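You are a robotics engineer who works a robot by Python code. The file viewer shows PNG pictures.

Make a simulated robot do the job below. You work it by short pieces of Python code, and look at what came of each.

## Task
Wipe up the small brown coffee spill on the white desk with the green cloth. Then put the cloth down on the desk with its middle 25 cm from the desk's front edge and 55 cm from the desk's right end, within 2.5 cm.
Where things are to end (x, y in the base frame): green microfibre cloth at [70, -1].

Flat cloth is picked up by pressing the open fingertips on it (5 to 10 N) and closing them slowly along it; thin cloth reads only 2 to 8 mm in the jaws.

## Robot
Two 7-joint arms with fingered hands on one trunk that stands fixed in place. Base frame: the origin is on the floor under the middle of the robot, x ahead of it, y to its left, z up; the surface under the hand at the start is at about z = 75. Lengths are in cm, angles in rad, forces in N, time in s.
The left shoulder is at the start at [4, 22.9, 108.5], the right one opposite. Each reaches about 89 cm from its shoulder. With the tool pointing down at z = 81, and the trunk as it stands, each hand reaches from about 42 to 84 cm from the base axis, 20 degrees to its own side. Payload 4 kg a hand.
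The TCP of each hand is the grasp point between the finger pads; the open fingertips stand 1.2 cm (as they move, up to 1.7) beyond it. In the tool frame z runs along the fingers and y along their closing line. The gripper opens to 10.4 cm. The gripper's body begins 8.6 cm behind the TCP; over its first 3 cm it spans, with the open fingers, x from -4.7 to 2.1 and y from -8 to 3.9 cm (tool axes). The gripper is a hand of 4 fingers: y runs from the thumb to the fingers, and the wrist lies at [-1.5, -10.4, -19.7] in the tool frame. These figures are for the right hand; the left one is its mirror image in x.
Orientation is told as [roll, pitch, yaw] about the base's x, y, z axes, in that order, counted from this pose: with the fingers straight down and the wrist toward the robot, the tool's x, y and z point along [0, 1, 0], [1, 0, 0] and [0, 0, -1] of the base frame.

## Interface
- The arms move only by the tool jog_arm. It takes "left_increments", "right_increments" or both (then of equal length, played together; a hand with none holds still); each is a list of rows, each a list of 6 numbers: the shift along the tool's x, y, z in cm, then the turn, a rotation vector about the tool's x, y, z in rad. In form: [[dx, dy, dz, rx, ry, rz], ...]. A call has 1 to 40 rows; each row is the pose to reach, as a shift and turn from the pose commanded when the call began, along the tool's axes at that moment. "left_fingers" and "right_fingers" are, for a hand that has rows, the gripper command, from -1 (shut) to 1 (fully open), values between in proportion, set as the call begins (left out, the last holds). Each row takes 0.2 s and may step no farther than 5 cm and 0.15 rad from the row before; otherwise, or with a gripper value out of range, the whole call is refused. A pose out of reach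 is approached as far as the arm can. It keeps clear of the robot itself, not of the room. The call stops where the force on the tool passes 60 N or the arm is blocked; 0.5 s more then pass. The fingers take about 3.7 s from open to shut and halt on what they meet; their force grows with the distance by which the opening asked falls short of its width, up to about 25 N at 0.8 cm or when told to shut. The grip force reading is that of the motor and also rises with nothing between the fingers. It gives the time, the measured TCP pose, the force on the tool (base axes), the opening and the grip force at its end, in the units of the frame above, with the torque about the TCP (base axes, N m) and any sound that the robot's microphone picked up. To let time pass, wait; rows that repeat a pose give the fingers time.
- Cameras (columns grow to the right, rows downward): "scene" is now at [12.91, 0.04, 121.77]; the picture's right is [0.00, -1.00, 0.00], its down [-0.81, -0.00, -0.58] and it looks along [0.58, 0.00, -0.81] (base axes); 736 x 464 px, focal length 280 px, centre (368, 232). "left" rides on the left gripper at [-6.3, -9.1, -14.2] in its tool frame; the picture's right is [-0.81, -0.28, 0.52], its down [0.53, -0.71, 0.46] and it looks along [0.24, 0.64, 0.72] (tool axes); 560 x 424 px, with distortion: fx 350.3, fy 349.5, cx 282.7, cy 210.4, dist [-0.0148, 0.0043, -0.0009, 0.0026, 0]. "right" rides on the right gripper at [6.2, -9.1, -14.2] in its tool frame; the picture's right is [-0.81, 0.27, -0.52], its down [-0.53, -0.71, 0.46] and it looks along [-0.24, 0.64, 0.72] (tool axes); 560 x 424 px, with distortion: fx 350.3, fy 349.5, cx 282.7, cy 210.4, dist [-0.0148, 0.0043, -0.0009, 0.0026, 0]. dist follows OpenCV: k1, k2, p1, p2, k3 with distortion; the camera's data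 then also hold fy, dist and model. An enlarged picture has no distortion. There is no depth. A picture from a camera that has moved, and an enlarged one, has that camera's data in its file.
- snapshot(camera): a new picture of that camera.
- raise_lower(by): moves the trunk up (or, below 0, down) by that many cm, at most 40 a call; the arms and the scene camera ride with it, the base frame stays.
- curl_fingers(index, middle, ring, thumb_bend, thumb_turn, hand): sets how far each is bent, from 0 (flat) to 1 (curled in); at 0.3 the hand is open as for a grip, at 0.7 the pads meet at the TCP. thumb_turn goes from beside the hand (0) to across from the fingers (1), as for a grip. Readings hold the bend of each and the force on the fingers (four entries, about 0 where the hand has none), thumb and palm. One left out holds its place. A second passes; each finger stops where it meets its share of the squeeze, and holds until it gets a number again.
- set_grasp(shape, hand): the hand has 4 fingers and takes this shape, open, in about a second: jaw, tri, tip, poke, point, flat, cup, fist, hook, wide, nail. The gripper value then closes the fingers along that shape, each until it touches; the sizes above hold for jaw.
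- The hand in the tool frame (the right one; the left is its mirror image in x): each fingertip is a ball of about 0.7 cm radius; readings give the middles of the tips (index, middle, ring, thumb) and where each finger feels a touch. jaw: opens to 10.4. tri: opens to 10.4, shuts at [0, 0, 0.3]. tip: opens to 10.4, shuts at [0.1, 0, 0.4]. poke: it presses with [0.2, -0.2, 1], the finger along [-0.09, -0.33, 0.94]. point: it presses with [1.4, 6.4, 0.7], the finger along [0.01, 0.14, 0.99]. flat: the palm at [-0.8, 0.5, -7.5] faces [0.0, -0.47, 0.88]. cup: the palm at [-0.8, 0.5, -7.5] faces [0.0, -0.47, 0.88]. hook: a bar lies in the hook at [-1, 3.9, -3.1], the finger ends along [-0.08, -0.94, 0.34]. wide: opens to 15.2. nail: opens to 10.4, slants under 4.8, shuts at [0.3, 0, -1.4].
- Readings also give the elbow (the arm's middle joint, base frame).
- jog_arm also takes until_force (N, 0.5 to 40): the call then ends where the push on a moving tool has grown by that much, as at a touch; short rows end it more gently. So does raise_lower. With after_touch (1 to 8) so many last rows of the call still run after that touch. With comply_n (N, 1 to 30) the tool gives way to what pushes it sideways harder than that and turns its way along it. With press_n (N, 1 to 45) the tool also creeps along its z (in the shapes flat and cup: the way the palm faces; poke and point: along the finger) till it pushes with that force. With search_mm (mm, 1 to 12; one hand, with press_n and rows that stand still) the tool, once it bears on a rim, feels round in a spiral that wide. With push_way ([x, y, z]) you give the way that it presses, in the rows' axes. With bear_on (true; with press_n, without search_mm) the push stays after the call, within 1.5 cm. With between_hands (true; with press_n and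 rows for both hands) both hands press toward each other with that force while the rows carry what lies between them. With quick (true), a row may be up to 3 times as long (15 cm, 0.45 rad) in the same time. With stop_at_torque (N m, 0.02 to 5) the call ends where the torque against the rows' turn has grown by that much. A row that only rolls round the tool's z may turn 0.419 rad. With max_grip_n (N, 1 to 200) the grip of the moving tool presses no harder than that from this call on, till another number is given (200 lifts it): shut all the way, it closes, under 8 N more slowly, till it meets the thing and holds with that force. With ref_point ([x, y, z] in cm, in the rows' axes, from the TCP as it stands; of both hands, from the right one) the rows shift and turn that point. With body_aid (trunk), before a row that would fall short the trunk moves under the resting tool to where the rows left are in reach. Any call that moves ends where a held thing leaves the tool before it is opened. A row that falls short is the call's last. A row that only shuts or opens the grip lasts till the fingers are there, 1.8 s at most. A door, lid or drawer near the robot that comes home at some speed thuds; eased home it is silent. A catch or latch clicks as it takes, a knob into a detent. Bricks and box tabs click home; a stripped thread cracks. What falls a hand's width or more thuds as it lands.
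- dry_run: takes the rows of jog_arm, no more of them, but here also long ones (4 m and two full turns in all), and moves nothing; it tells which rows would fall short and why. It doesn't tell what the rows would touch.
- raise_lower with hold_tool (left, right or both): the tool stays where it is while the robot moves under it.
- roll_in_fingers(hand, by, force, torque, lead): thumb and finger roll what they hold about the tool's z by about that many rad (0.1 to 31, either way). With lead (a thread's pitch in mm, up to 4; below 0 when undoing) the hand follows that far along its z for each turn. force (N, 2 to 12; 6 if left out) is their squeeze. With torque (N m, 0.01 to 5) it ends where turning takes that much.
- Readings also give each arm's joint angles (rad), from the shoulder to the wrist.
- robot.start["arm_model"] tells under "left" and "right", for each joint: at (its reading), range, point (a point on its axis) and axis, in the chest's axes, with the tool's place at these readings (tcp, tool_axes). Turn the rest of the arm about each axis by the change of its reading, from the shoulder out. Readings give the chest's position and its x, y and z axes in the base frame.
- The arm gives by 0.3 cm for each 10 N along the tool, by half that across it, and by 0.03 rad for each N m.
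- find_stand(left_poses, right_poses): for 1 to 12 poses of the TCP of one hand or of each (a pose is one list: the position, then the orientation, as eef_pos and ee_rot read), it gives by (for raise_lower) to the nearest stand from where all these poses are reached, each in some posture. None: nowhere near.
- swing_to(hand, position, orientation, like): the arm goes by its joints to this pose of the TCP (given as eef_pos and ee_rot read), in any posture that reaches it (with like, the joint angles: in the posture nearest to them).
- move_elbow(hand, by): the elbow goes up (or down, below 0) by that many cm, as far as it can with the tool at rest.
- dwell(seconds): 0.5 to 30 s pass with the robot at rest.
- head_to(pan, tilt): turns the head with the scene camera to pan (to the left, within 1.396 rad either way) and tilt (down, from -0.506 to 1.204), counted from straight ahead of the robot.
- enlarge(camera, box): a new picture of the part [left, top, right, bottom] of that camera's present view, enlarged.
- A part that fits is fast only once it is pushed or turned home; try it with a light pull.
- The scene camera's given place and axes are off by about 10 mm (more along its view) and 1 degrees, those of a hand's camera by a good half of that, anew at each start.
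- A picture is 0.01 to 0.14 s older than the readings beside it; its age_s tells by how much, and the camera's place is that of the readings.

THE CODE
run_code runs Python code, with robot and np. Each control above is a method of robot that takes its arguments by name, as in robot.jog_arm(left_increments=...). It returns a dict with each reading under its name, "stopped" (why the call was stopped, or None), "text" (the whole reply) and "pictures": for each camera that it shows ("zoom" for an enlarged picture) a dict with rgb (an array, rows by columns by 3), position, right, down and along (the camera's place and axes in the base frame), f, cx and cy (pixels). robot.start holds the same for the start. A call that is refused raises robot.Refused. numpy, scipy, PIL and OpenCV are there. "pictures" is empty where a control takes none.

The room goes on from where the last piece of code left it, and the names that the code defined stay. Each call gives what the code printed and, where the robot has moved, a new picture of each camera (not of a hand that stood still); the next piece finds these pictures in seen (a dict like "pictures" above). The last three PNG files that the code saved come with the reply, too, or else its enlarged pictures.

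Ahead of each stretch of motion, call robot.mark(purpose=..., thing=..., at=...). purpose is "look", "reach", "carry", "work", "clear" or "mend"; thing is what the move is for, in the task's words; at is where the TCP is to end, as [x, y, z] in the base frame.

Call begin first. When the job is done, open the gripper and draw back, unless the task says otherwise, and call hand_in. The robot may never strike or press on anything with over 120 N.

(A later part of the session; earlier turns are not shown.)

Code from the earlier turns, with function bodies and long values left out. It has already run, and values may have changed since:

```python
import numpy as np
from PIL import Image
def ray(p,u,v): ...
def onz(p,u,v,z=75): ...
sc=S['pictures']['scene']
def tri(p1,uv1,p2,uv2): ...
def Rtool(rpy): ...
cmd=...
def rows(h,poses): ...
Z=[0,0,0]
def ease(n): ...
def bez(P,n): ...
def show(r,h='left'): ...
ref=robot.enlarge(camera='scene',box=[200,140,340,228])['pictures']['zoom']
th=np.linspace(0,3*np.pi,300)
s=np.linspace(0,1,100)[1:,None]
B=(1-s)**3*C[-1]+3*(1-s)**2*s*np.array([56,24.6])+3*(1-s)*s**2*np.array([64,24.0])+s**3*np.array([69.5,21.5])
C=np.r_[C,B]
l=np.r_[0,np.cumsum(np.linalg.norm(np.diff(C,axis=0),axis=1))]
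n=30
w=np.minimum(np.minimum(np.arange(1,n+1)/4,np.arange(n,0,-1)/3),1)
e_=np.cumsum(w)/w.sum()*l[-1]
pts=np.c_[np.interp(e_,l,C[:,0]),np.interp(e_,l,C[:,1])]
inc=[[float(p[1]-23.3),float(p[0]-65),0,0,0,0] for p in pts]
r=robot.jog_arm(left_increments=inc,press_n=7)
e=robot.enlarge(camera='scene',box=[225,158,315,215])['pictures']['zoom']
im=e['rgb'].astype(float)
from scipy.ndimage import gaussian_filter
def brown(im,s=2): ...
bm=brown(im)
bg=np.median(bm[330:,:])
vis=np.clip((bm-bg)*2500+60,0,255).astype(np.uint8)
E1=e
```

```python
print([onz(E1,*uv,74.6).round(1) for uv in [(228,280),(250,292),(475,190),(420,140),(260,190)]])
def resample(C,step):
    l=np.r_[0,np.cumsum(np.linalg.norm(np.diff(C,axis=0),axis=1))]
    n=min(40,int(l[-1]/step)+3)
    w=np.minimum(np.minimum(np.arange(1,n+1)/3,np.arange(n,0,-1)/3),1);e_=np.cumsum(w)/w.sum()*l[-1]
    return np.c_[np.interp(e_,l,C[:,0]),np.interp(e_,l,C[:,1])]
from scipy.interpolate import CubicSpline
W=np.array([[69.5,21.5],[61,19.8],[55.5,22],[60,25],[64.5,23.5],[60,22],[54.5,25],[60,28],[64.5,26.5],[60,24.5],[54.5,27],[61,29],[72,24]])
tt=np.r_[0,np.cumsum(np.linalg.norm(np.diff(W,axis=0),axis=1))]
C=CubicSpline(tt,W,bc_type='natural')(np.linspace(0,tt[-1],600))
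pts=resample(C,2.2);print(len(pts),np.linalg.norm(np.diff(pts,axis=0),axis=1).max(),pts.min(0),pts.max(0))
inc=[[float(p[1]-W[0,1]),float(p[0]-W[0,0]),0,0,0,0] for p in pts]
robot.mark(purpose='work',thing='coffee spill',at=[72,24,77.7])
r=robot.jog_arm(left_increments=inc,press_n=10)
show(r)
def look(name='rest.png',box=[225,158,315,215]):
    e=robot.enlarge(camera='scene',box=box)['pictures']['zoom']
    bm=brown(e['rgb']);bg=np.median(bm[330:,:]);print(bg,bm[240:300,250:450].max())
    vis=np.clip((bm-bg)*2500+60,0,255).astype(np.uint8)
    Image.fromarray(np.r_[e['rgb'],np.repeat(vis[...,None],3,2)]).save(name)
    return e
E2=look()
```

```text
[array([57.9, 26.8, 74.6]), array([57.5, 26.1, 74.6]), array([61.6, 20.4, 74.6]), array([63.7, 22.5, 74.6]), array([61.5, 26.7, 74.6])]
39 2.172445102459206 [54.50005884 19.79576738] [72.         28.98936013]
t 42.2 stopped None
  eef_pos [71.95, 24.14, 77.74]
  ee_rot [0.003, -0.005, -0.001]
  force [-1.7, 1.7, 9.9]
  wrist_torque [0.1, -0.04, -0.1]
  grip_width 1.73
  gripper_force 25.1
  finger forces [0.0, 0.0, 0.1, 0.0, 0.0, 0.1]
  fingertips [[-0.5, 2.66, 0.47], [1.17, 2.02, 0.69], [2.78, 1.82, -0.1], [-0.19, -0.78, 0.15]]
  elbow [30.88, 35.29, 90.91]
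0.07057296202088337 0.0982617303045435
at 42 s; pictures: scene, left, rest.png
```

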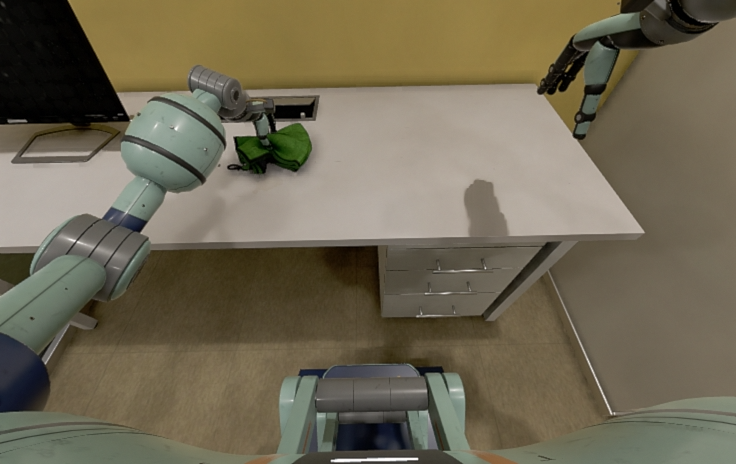

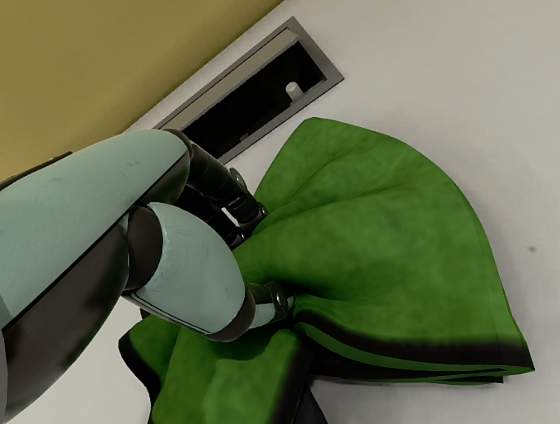

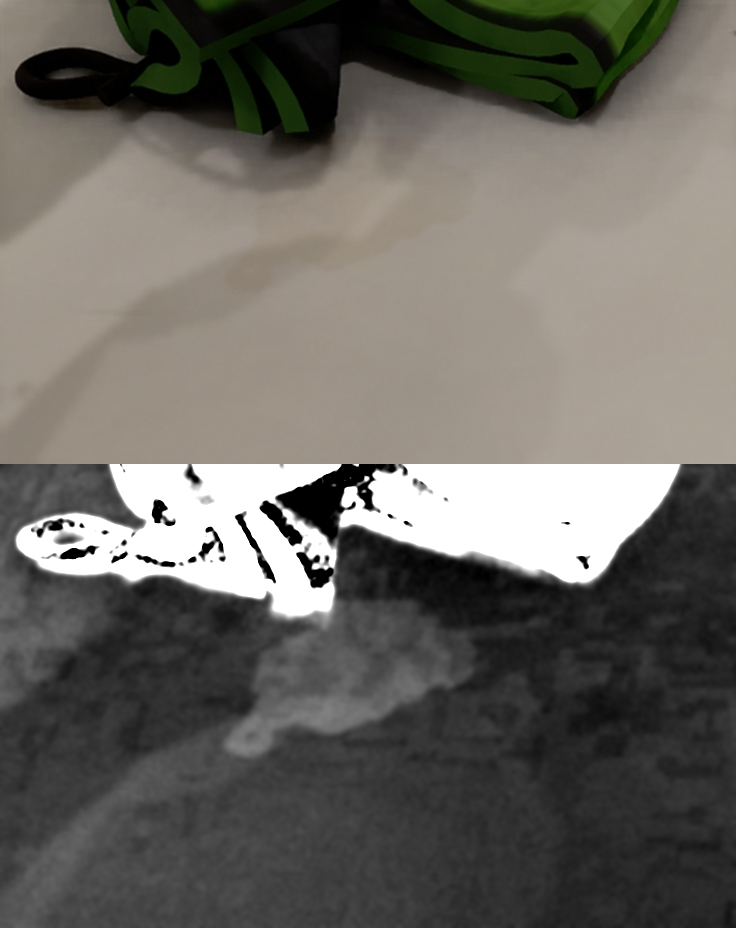

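```python
def cub(P,n=100):
    s=np.linspace(0,1,n)[:,None];P=[np.array(p,float) for p in P]
    return (1-s)**3*P[0]+3*(1-s)**2*s*P[1]+3*(1-s)*s**2*P[2]+s**3*P[3]
cx,cy,ax,ay=60.2,23.2,4.6,3.0
th=np.linspace(np.pi/2,np.pi/2+7*np.pi,700)
O=np.c_[cx+ax*np.cos(th),cy-ay*np.sin(th)]
st=np.array([72,24.]);en=np.array([71.5,22.])
C=np.r_[cub([st,[68,22],O[0]+[4,0],O[0]]),O[1:],cub([O[-1],O[-1]+[4,0],[68,24],en])[1:]]
pts=resample(C,2.8);print(len(pts),np.linalg.norm(np.diff(pts,axis=0),axis=1).max(),pts.min(0),pts.max(0))
inc=[[float(p[1]-st[1]),float(p[0]-st[0]),0,0,0,0] for p in pts]
robot.mark(purpose='work',thing='coffee spill',at=[71.5,22,77.7])
r=robot.jog_arm(left_increments=inc,press_n=12)
show(r)
E3=look()
```

```text
40 2.8731834044603084 [55.64418915 20.21441751] [71.5        26.19843556]
t 51.0 stopped None
  eef_pos [71.37, 22.01, 77.63]
  ee_rot [0.001, -0.008, -0.002]
  force [-1.4, 2.5, 10.9]
  wrist_torque [0.11, -0.09, -0.09]
  grip_width 1.73
  gripper_force 24.8
  finger forces [0.1, 0.0, 0.0, 0.0, 0.0, 0.0]
  fingertips [[-0.5, 2.66, 0.47], [1.17, 2.02, 0.69], [2.78, 1.82, -0.1], [-0.19, -0.78, 0.15]]
  elbow [30.77, 33.78, 89.53]
0.07159882076465258 0.0815389215565818
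at 51 s; pictures: scene, left, rest.png
```

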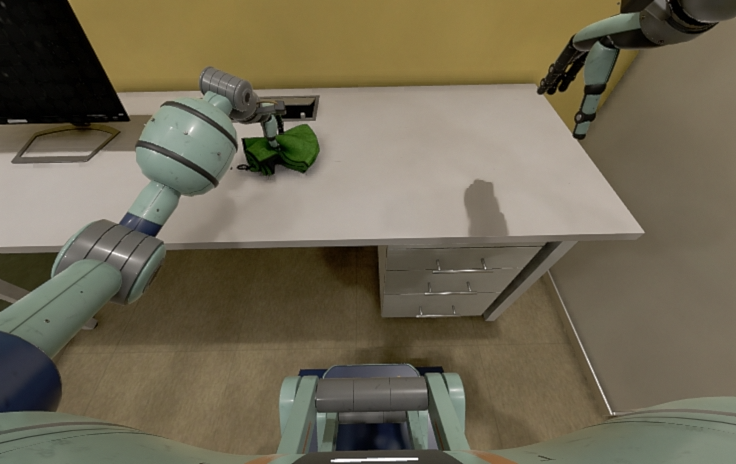

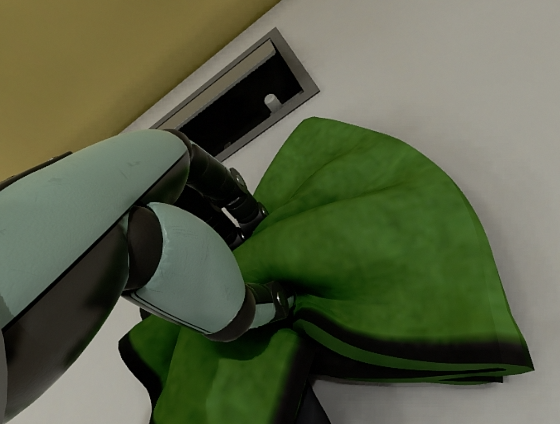

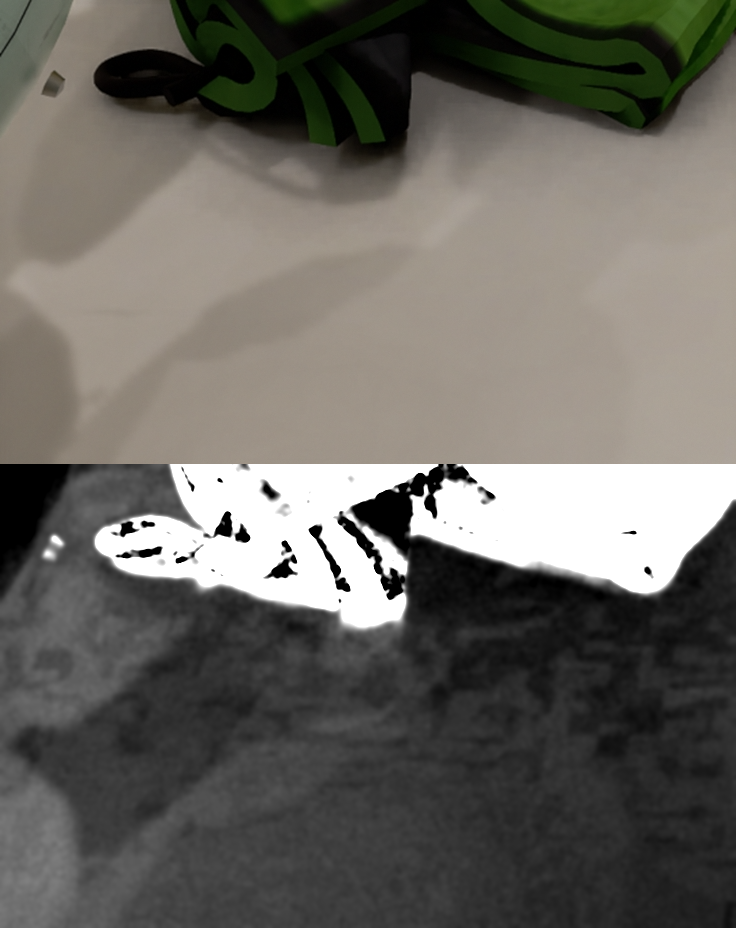

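```python
def avg(cam,box,n=8):
    es=[robot.enlarge(camera=cam,box=box)['pictures']['zoom'] for _ in range(n)]
    return es[0],np.mean([e['rgb'].astype(float) for e in es],0)
e,A=avg('scene',[225,158,315,215])
bm=brown(A,2);bg=np.median(bm[330:,:])
vis=np.clip((bm-bg)*7000+128,0,255).astype(np.uint8)
vis2=np.clip((brown(E2['rgb'])-bg)*7000+128,0,255).astype(np.uint8)
Image.fromarray(np.r_[vis,vis2]).save('rest.png')
m=(brown(E2['rgb'])-bg>0.008);m[:170]=0;m[295:]=0;m[:,:225]=0;m[:,480:]=0
from scipy.ndimage import binary_dilation,binary_erosion
inner=binary_erosion(m,iterations=4);ring=binary_dilation(m,iterations=16)&~binary_dilation(m,iterations=6);ring[:200]=0;inner[:200]=0
for nm,X in [('1',E1['rgb']),('2',E2['rgb']),('3',A)]:
    b_=brown(X);print(nm,b_[inner].mean()-b_[ring].mean())
```

```text
1 0.0458423245623827
2 0.018941875347116013
3 0.002344961097508813
at 55 s; pictures: rest.png
```

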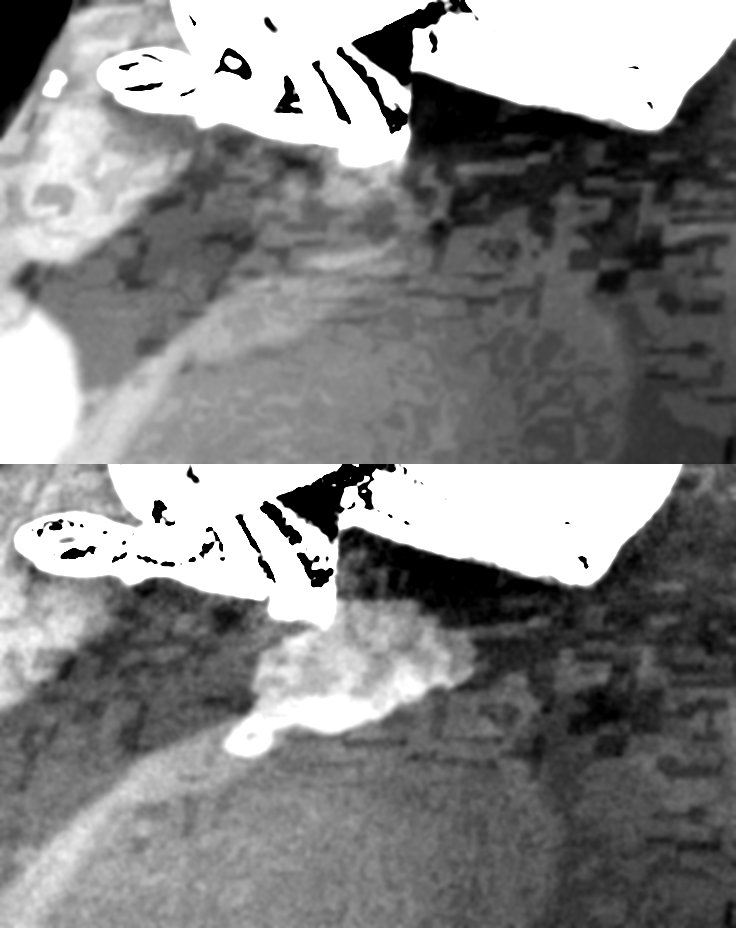

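```python
e=robot.enlarge(camera='scene',box=[225,110,345,186])['pictures']['zoom']
Lc=robot.snapshot(camera='left')['pictures']['left']
def green(im):
    im=im.astype(int);return (im[...,1]>im[...,0]*1.15+3)&(im[...,1]>im[...,2]*1.7+3)
for nm,p in [('scene',e),('left',Lc)]:
    v,u=np.nonzero(green(p['rgb'])[::4,::4]);P=np.array([onz(p,4*a,4*b,77.5) for a,b in zip(u,v)])
    print(nm,P.min(0).round(1),P.max(0).round(1),P.mean(0).round(1))
print([onz(Lc,*uv,77.0).round(1) for uv in [(313,118),(534,370),(120,343),(150,420)]])
def proj(p,X):
    d=np.array(X,float)-p['position'];z=d@p['along']
    return p['cx']+p['f']*(d@p['right'])/z,p['cy']+p.get('fy',p['f'])*(d@p['down'])/z
print('thumb tip in zoom',proj(e,np.array(r['left_eef_pos'])+Rtool(r['left_ee_rot'])@np.array(r['left_fingertips'][3])))
print('scene edges',[onz(sc,*uv,74.8).round(1) for uv in [(368,239),(644,233),(536,84),(590,158)]])
EC=e
```

```text
scene [60.4 12.1 77.5] [84.9 32.6 77.5] [70.  20.6 77.5]
left [63.9 12.8 77.5] [84.9 38.5 77.5] [70.6 19.8 77.5]
[array([81.2, 16.6, 77. ]), array([63.9, 14.8, 77. ]), array([74. , 34.6, 77. ]), array([68.5, 32.1, 77. ])]
thumb tip in zoom (np.float64(345.3175117522313), np.float64(228.01114781256933))
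scene edges [array([44.9,  0.1, 74.8]), array([ 46.5, -56.6,  74.8]), array([107.2, -55.4,  74.8]), array([ 69.9, -56.2,  74.8])]
at 58 s; pictures: 044_zoom.png
```

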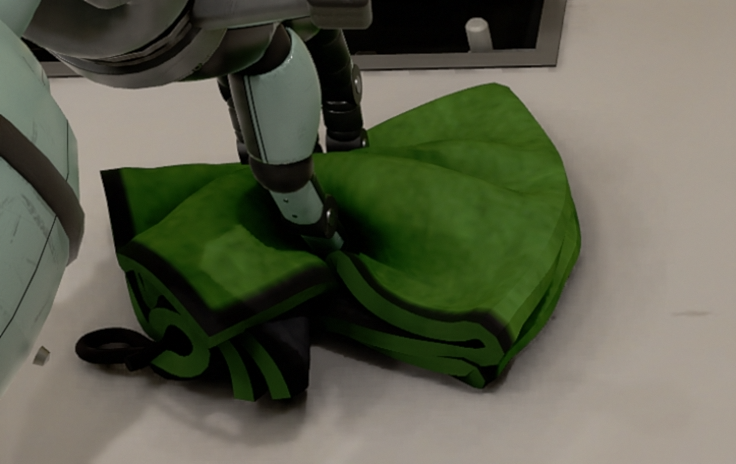

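```python
cmd['left']=[np.array([71.5,22.0,77.35]),np.array(Z,float)]
lp=[(p,Z) for p in bez([cmd['left'][0],[71.5,22,86],[69.7,-1.4,86],[69.7,-1.4,78.2]],14)]
rw=rows('left',lp)
d=robot.dry_run(left_increments=rw)['text'];print(d)
if d.startswith('every row'):
    robot.mark(purpose='carry',thing='green cloth',at=[69.7,-1.4,78.2])
    r=robot.jog_arm(left_increments=rw)
    cmd['left']=[lp[-1][0],np.array(Z,float)]
    show(r)
    E4=look(box=[205,140,335,222])
```

```text
every row is in reach
left fingertips at the last pose, as now bent (base frame): [[72.3, -1.9, 77.4], [71.6, -0.2, 77.1], [71.4, 1.4, 77.9], [68.8, -1.6, 77.6]]
t 63.4 stopped None
  eef_pos [69.59, -1.46, 78.21]
  ee_rot [0.0, -0.006, -0.002]
  force [0.3, 1.0, 5.0]
  wrist_torque [0.03, -0.05, -0.11]
  grip_width 1.65
  gripper_force 25.3
  finger forces [0.1, 0.0, 0.1, 0.0, 0.0, 0.1]
  fingertips [[-0.5, 2.66, 0.47], [1.17, 2.02, 0.69], [2.78, 1.82, -0.1], [-0.19, -0.78, 0.15]]
  elbow [34.67, 21.03, 92.42]
0.08464201555231038 0.17099614525207416
at 63 s; pictures: scene, left, rest.png
```

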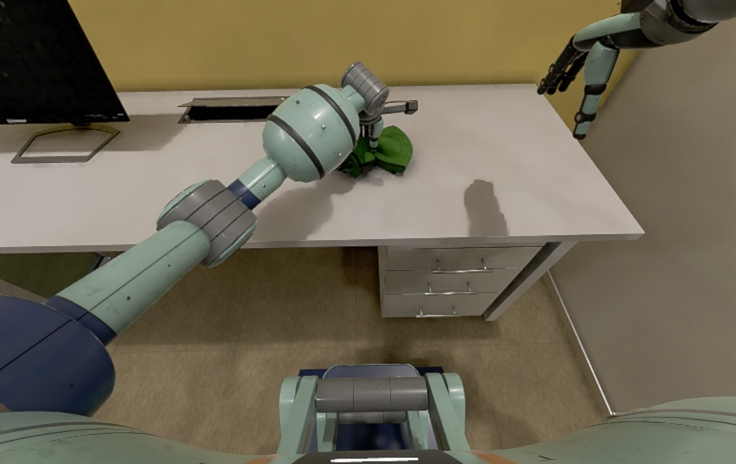

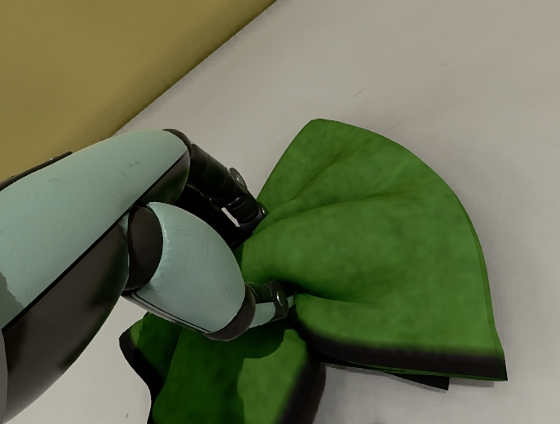

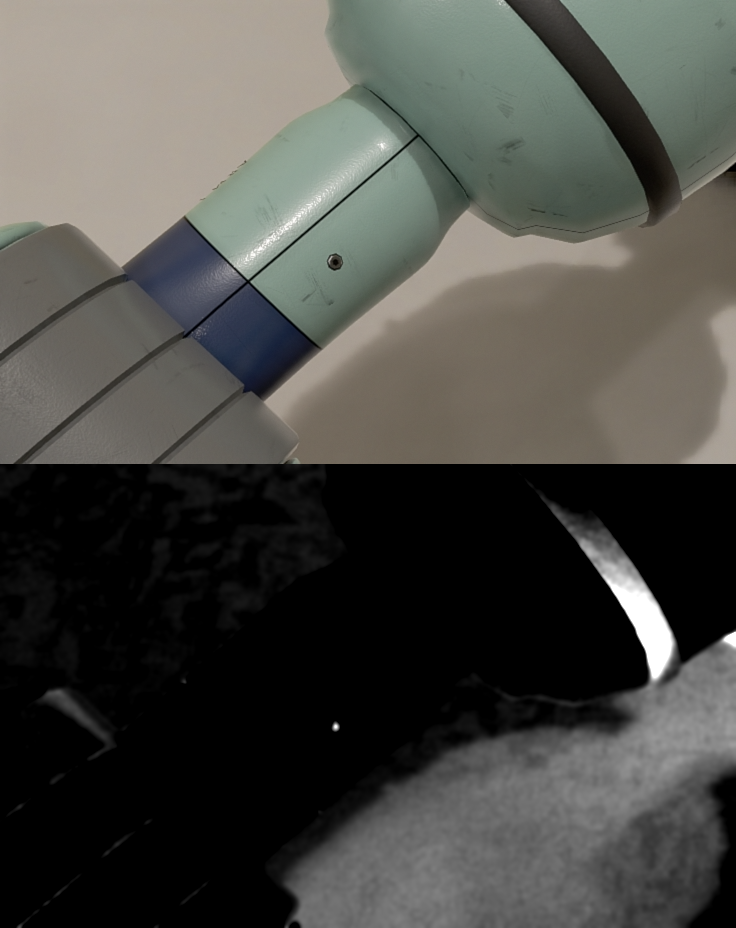

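```python
robot.mark(purpose='clear',thing='green cloth',at=[69.7,-1.4,78.2])
r=robot.jog_arm(left_increments=[[0]*6]*4,left_fingers=1)
show(r)
e=robot.enlarge(camera='scene',box=[310,110,440,192])['pictures']['zoom']
```

```text
t 65.9 stopped None
  eef_pos [69.67, -1.4, 78.3]
  ee_rot [0.0, 0.001, 0.001]
  force [-0.8, 0.9, -0.2]
  wrist_torque [0.03, 0.01, 0.02]
  grip_width 9.9
  gripper_force 0.0
  finger forces [0.0, 0.1, 0.0, 0.0, 0.0, 0.0]
  fingertips [[-0.6, 5.91, 0.34], [1.12, 5.89, 0.4], [2.79, 5.95, 0.02], [0.0, -5.9, 0.19]]
  elbow [34.62, 20.87, 92.62]
at 66 s; pictures: scene, left, 051_zoom.png
```

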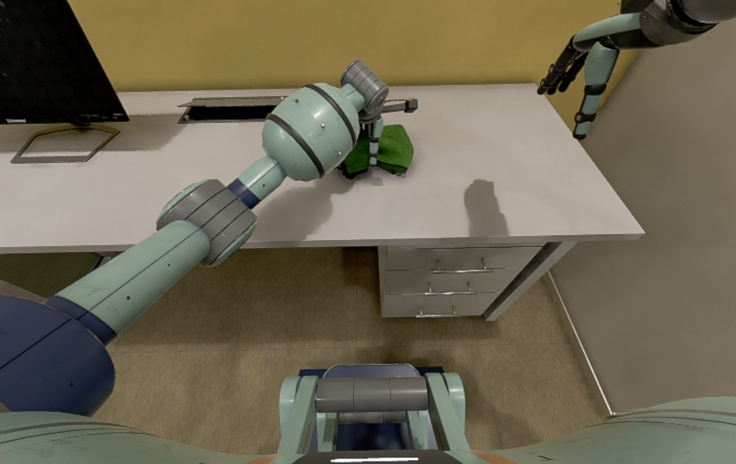

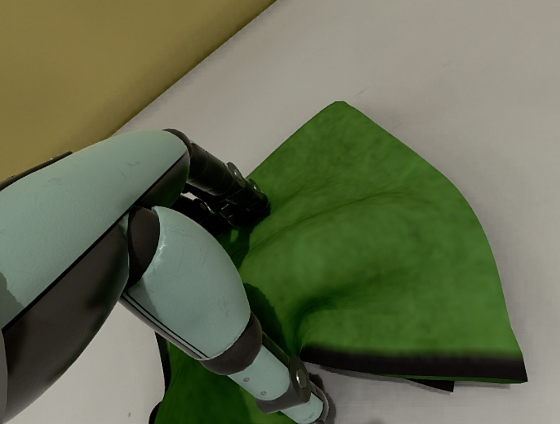

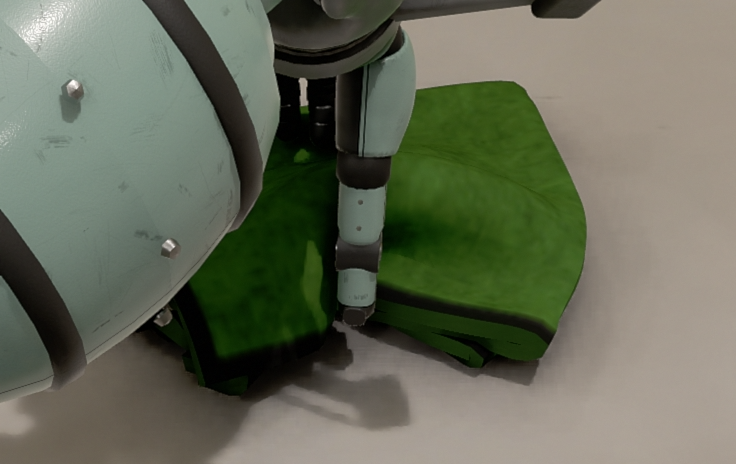

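```python
lp=[(p,Z) for p in bez([cmd['left'][0],[69.7,-1.4,92],[64,4,96],[51,15,97]],12)]
rw=rows('left',lp)
d=robot.dry_run(left_increments=rw)['text'];print(d)
if d.startswith('every row'):
    robot.mark(purpose='clear',thing='green cloth',at=[51,15,97])
    r=robot.jog_arm(left_increments=rw)
    cmd['left']=[lp[-1][0],np.array(Z,float)]
    show(r)
    E4=look(box=[205,140,335,222])
    EC=robot.enlarge(camera='scene',box=[310,110,440,192])['pictures']['zoom']
    Image.fromarray(EC['rgb']).save('cloth.png')
```

```text
every row is in reach
left fingertips at the last pose, as now bent (base frame): [[56.8, 14.4, 96.3], [56.8, 16.1, 96.2], [56.8, 17.8, 96.6], [45.0, 15.0, 96.4]]
t 71.7 stopped None
  eef_pos [50.81, 15.01, 96.56]
  ee_rot [0.001, -0.001, 0.001]
  force [0.3, -0.5, 1.1]
  wrist_torque [0.02, 0.01, 0.0]
  grip_width 9.9
  gripper_force 0.0
  finger forces [0.0, 0.0, 0.0, 0.0, 0.0, 0.0]
  fingertips [[-0.6, 5.91, 0.34], [1.12, 5.89, 0.4], [2.79, 5.95, 0.02], [0.0, -5.9, 0.19]]
  elbow [30.55, 43.72, 103.16]
0.06552931446160963 0.09385010728422971
at 72 s; pictures: scene, left, rest.png, cloth.png
```

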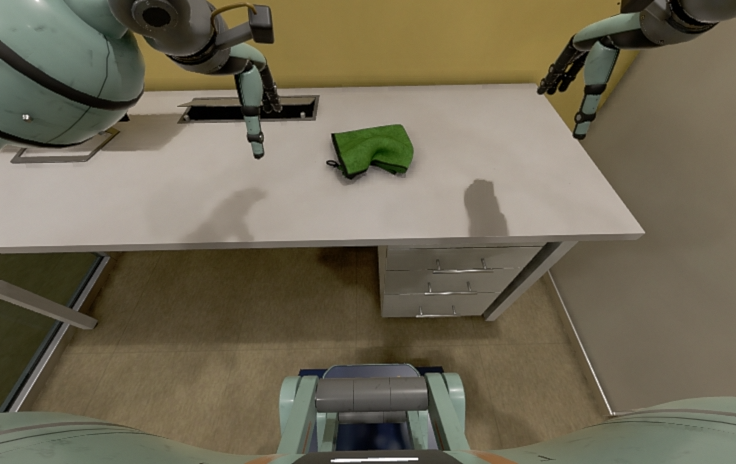

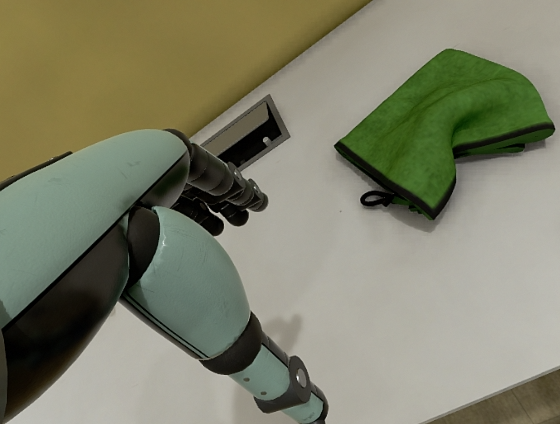

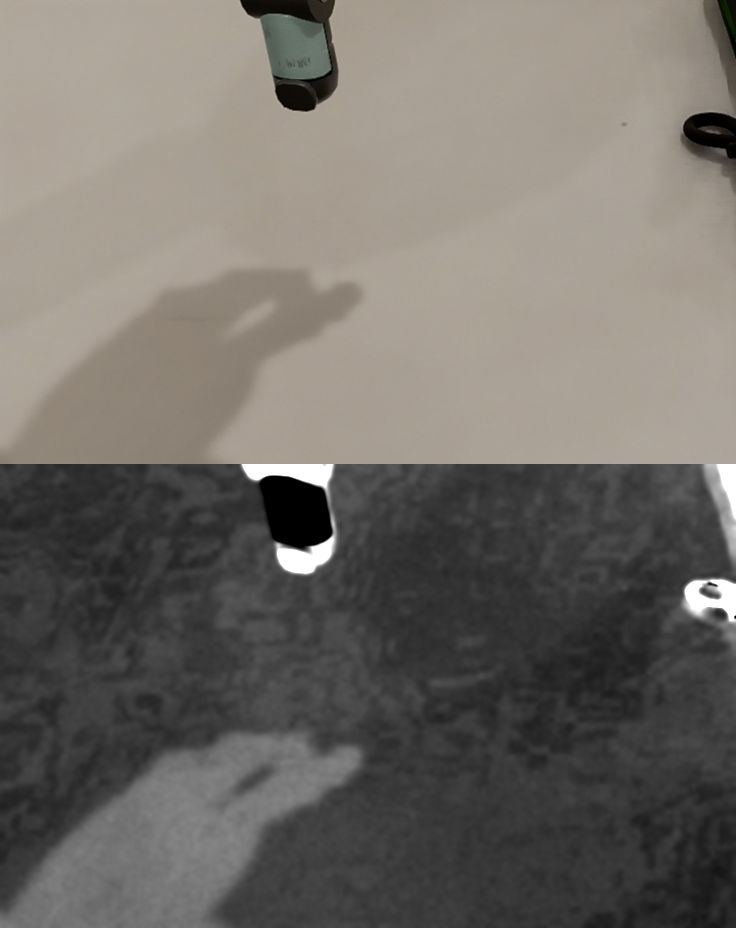

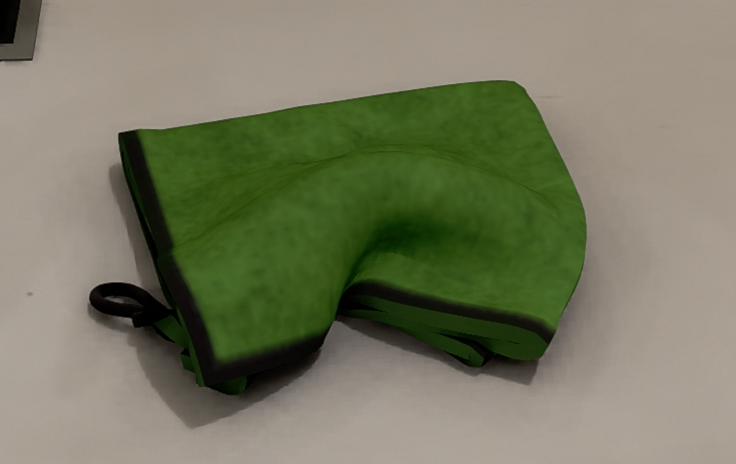

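```python
LF=seen['left']
pairs=[((120,133),(335,146)),((515,82),(449,49)),((554,333),(554,129)),((207,378),(434,217)),((350,288),(454,150))]
T=[]
for a,b in pairs:
    X,er=tri(EC,a,LF,b);T.append(X);print(X,er)
T=np.array(T);print('corner mean',T[:4].mean(0))
def cen(P):
    x,y=P[:,0],P[:,1];x1,y1=np.roll(x,-1),np.roll(y,-1);c=x*y1-x1*y
    return np.array([((x+x1)*c).sum(),((y+y1)*c).sum()])/(3*c.sum())
oS=[(120,133),(515,82),(585,210),(575,290),(545,358),(475,365),(338,315),(320,350),(240,392),(200,385),(150,260)]
oL=[(335,146),(449,49),(520,72),(554,129),(522,151),(456,158),(455,185),(434,219),(390,198)]
for z in (76.5,77.5):
    for nm,p,o in [('scene',EC,oS),('left',LF,oL)]:
        P=np.array([onz(p,*uv,z) for uv in o]);print(z,nm,cen(P).round(1),((P.min(0)+P.max(0))/2).round(1),P.min(0).round(1),P.max(0).round(1))
print('front edge',onz(LF,425,423,74.8),onz(LF,559,367,74.8))
e,A=avg('scene',[200,140,340,228],6)
b0=brown(ref['rgb']);b1=brown(A)
Image.fromarray(np.r_[np.clip((b0-np.median(b0))*6000+128,0,255),np.clip((b1-np.median(b1))*6000+128,0,255)].astype(np.uint8)).save('cmp.png')
u,v=proj(LF,[61,24,74.6]);print(u,v)
el=robot.enlarge(camera='left',box=[int(u-70),int(v-55),int(u+70),int(v+55)])['pictures']['zoom']
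Image.fromarray(el['rgb']).save('spot_left.png')
```

```text
[76.14  9.89 77.49] 0.15
[78.83 -8.24 78.08] 0.69
[61.92 -8.47 77.64] 1.31
[59.88  5.23 77.55] 0.43
[65.93 -0.57 77.01] 0.33
corner mean [69.1925 -0.3975 77.69  ]
76.5 scene [71.4 -1.2] [71.  -0.6 76.5] [ 60.3 -11.3  76.5] [81.8 10.1 76.5]
76.5 left [70.8 -0.8] [70.1 -0.5 76.5] [ 60.1 -11.1  76.5] [80.2 10.  76.5]
77.5 scene [70.1 -1.2] [69.8 -0.6 77.5] [ 59.3 -11.   77.5] [80.2  9.8 77.5]
77.5 left [70.  -0.5] [69.3 -0.3 77.5] [ 59.6 -10.5  77.5] [79.  10.  77.5]
front edge [44.76175612 15.86005188 74.8       ] [44.75969426  4.5126153  74.8       ]
292.1989112983753 301.27113141712687
at 73 s; pictures: cmp.png, spot_left.png
```

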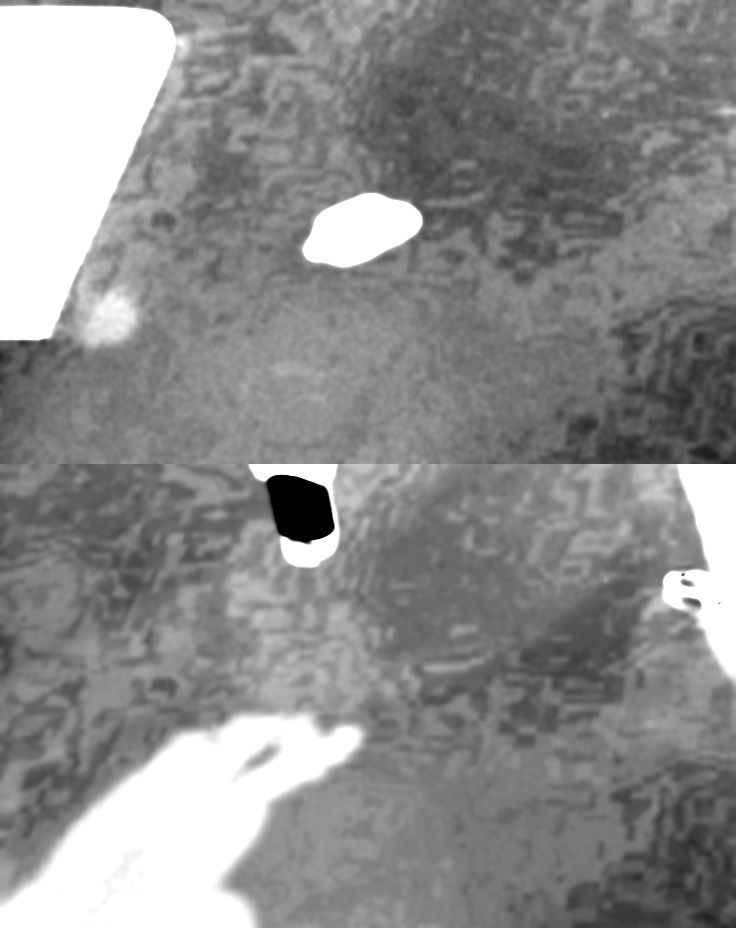

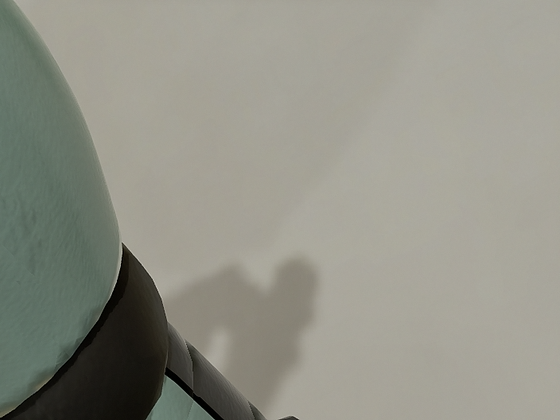

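Request:
hand_in()

```text
Handed in.
```

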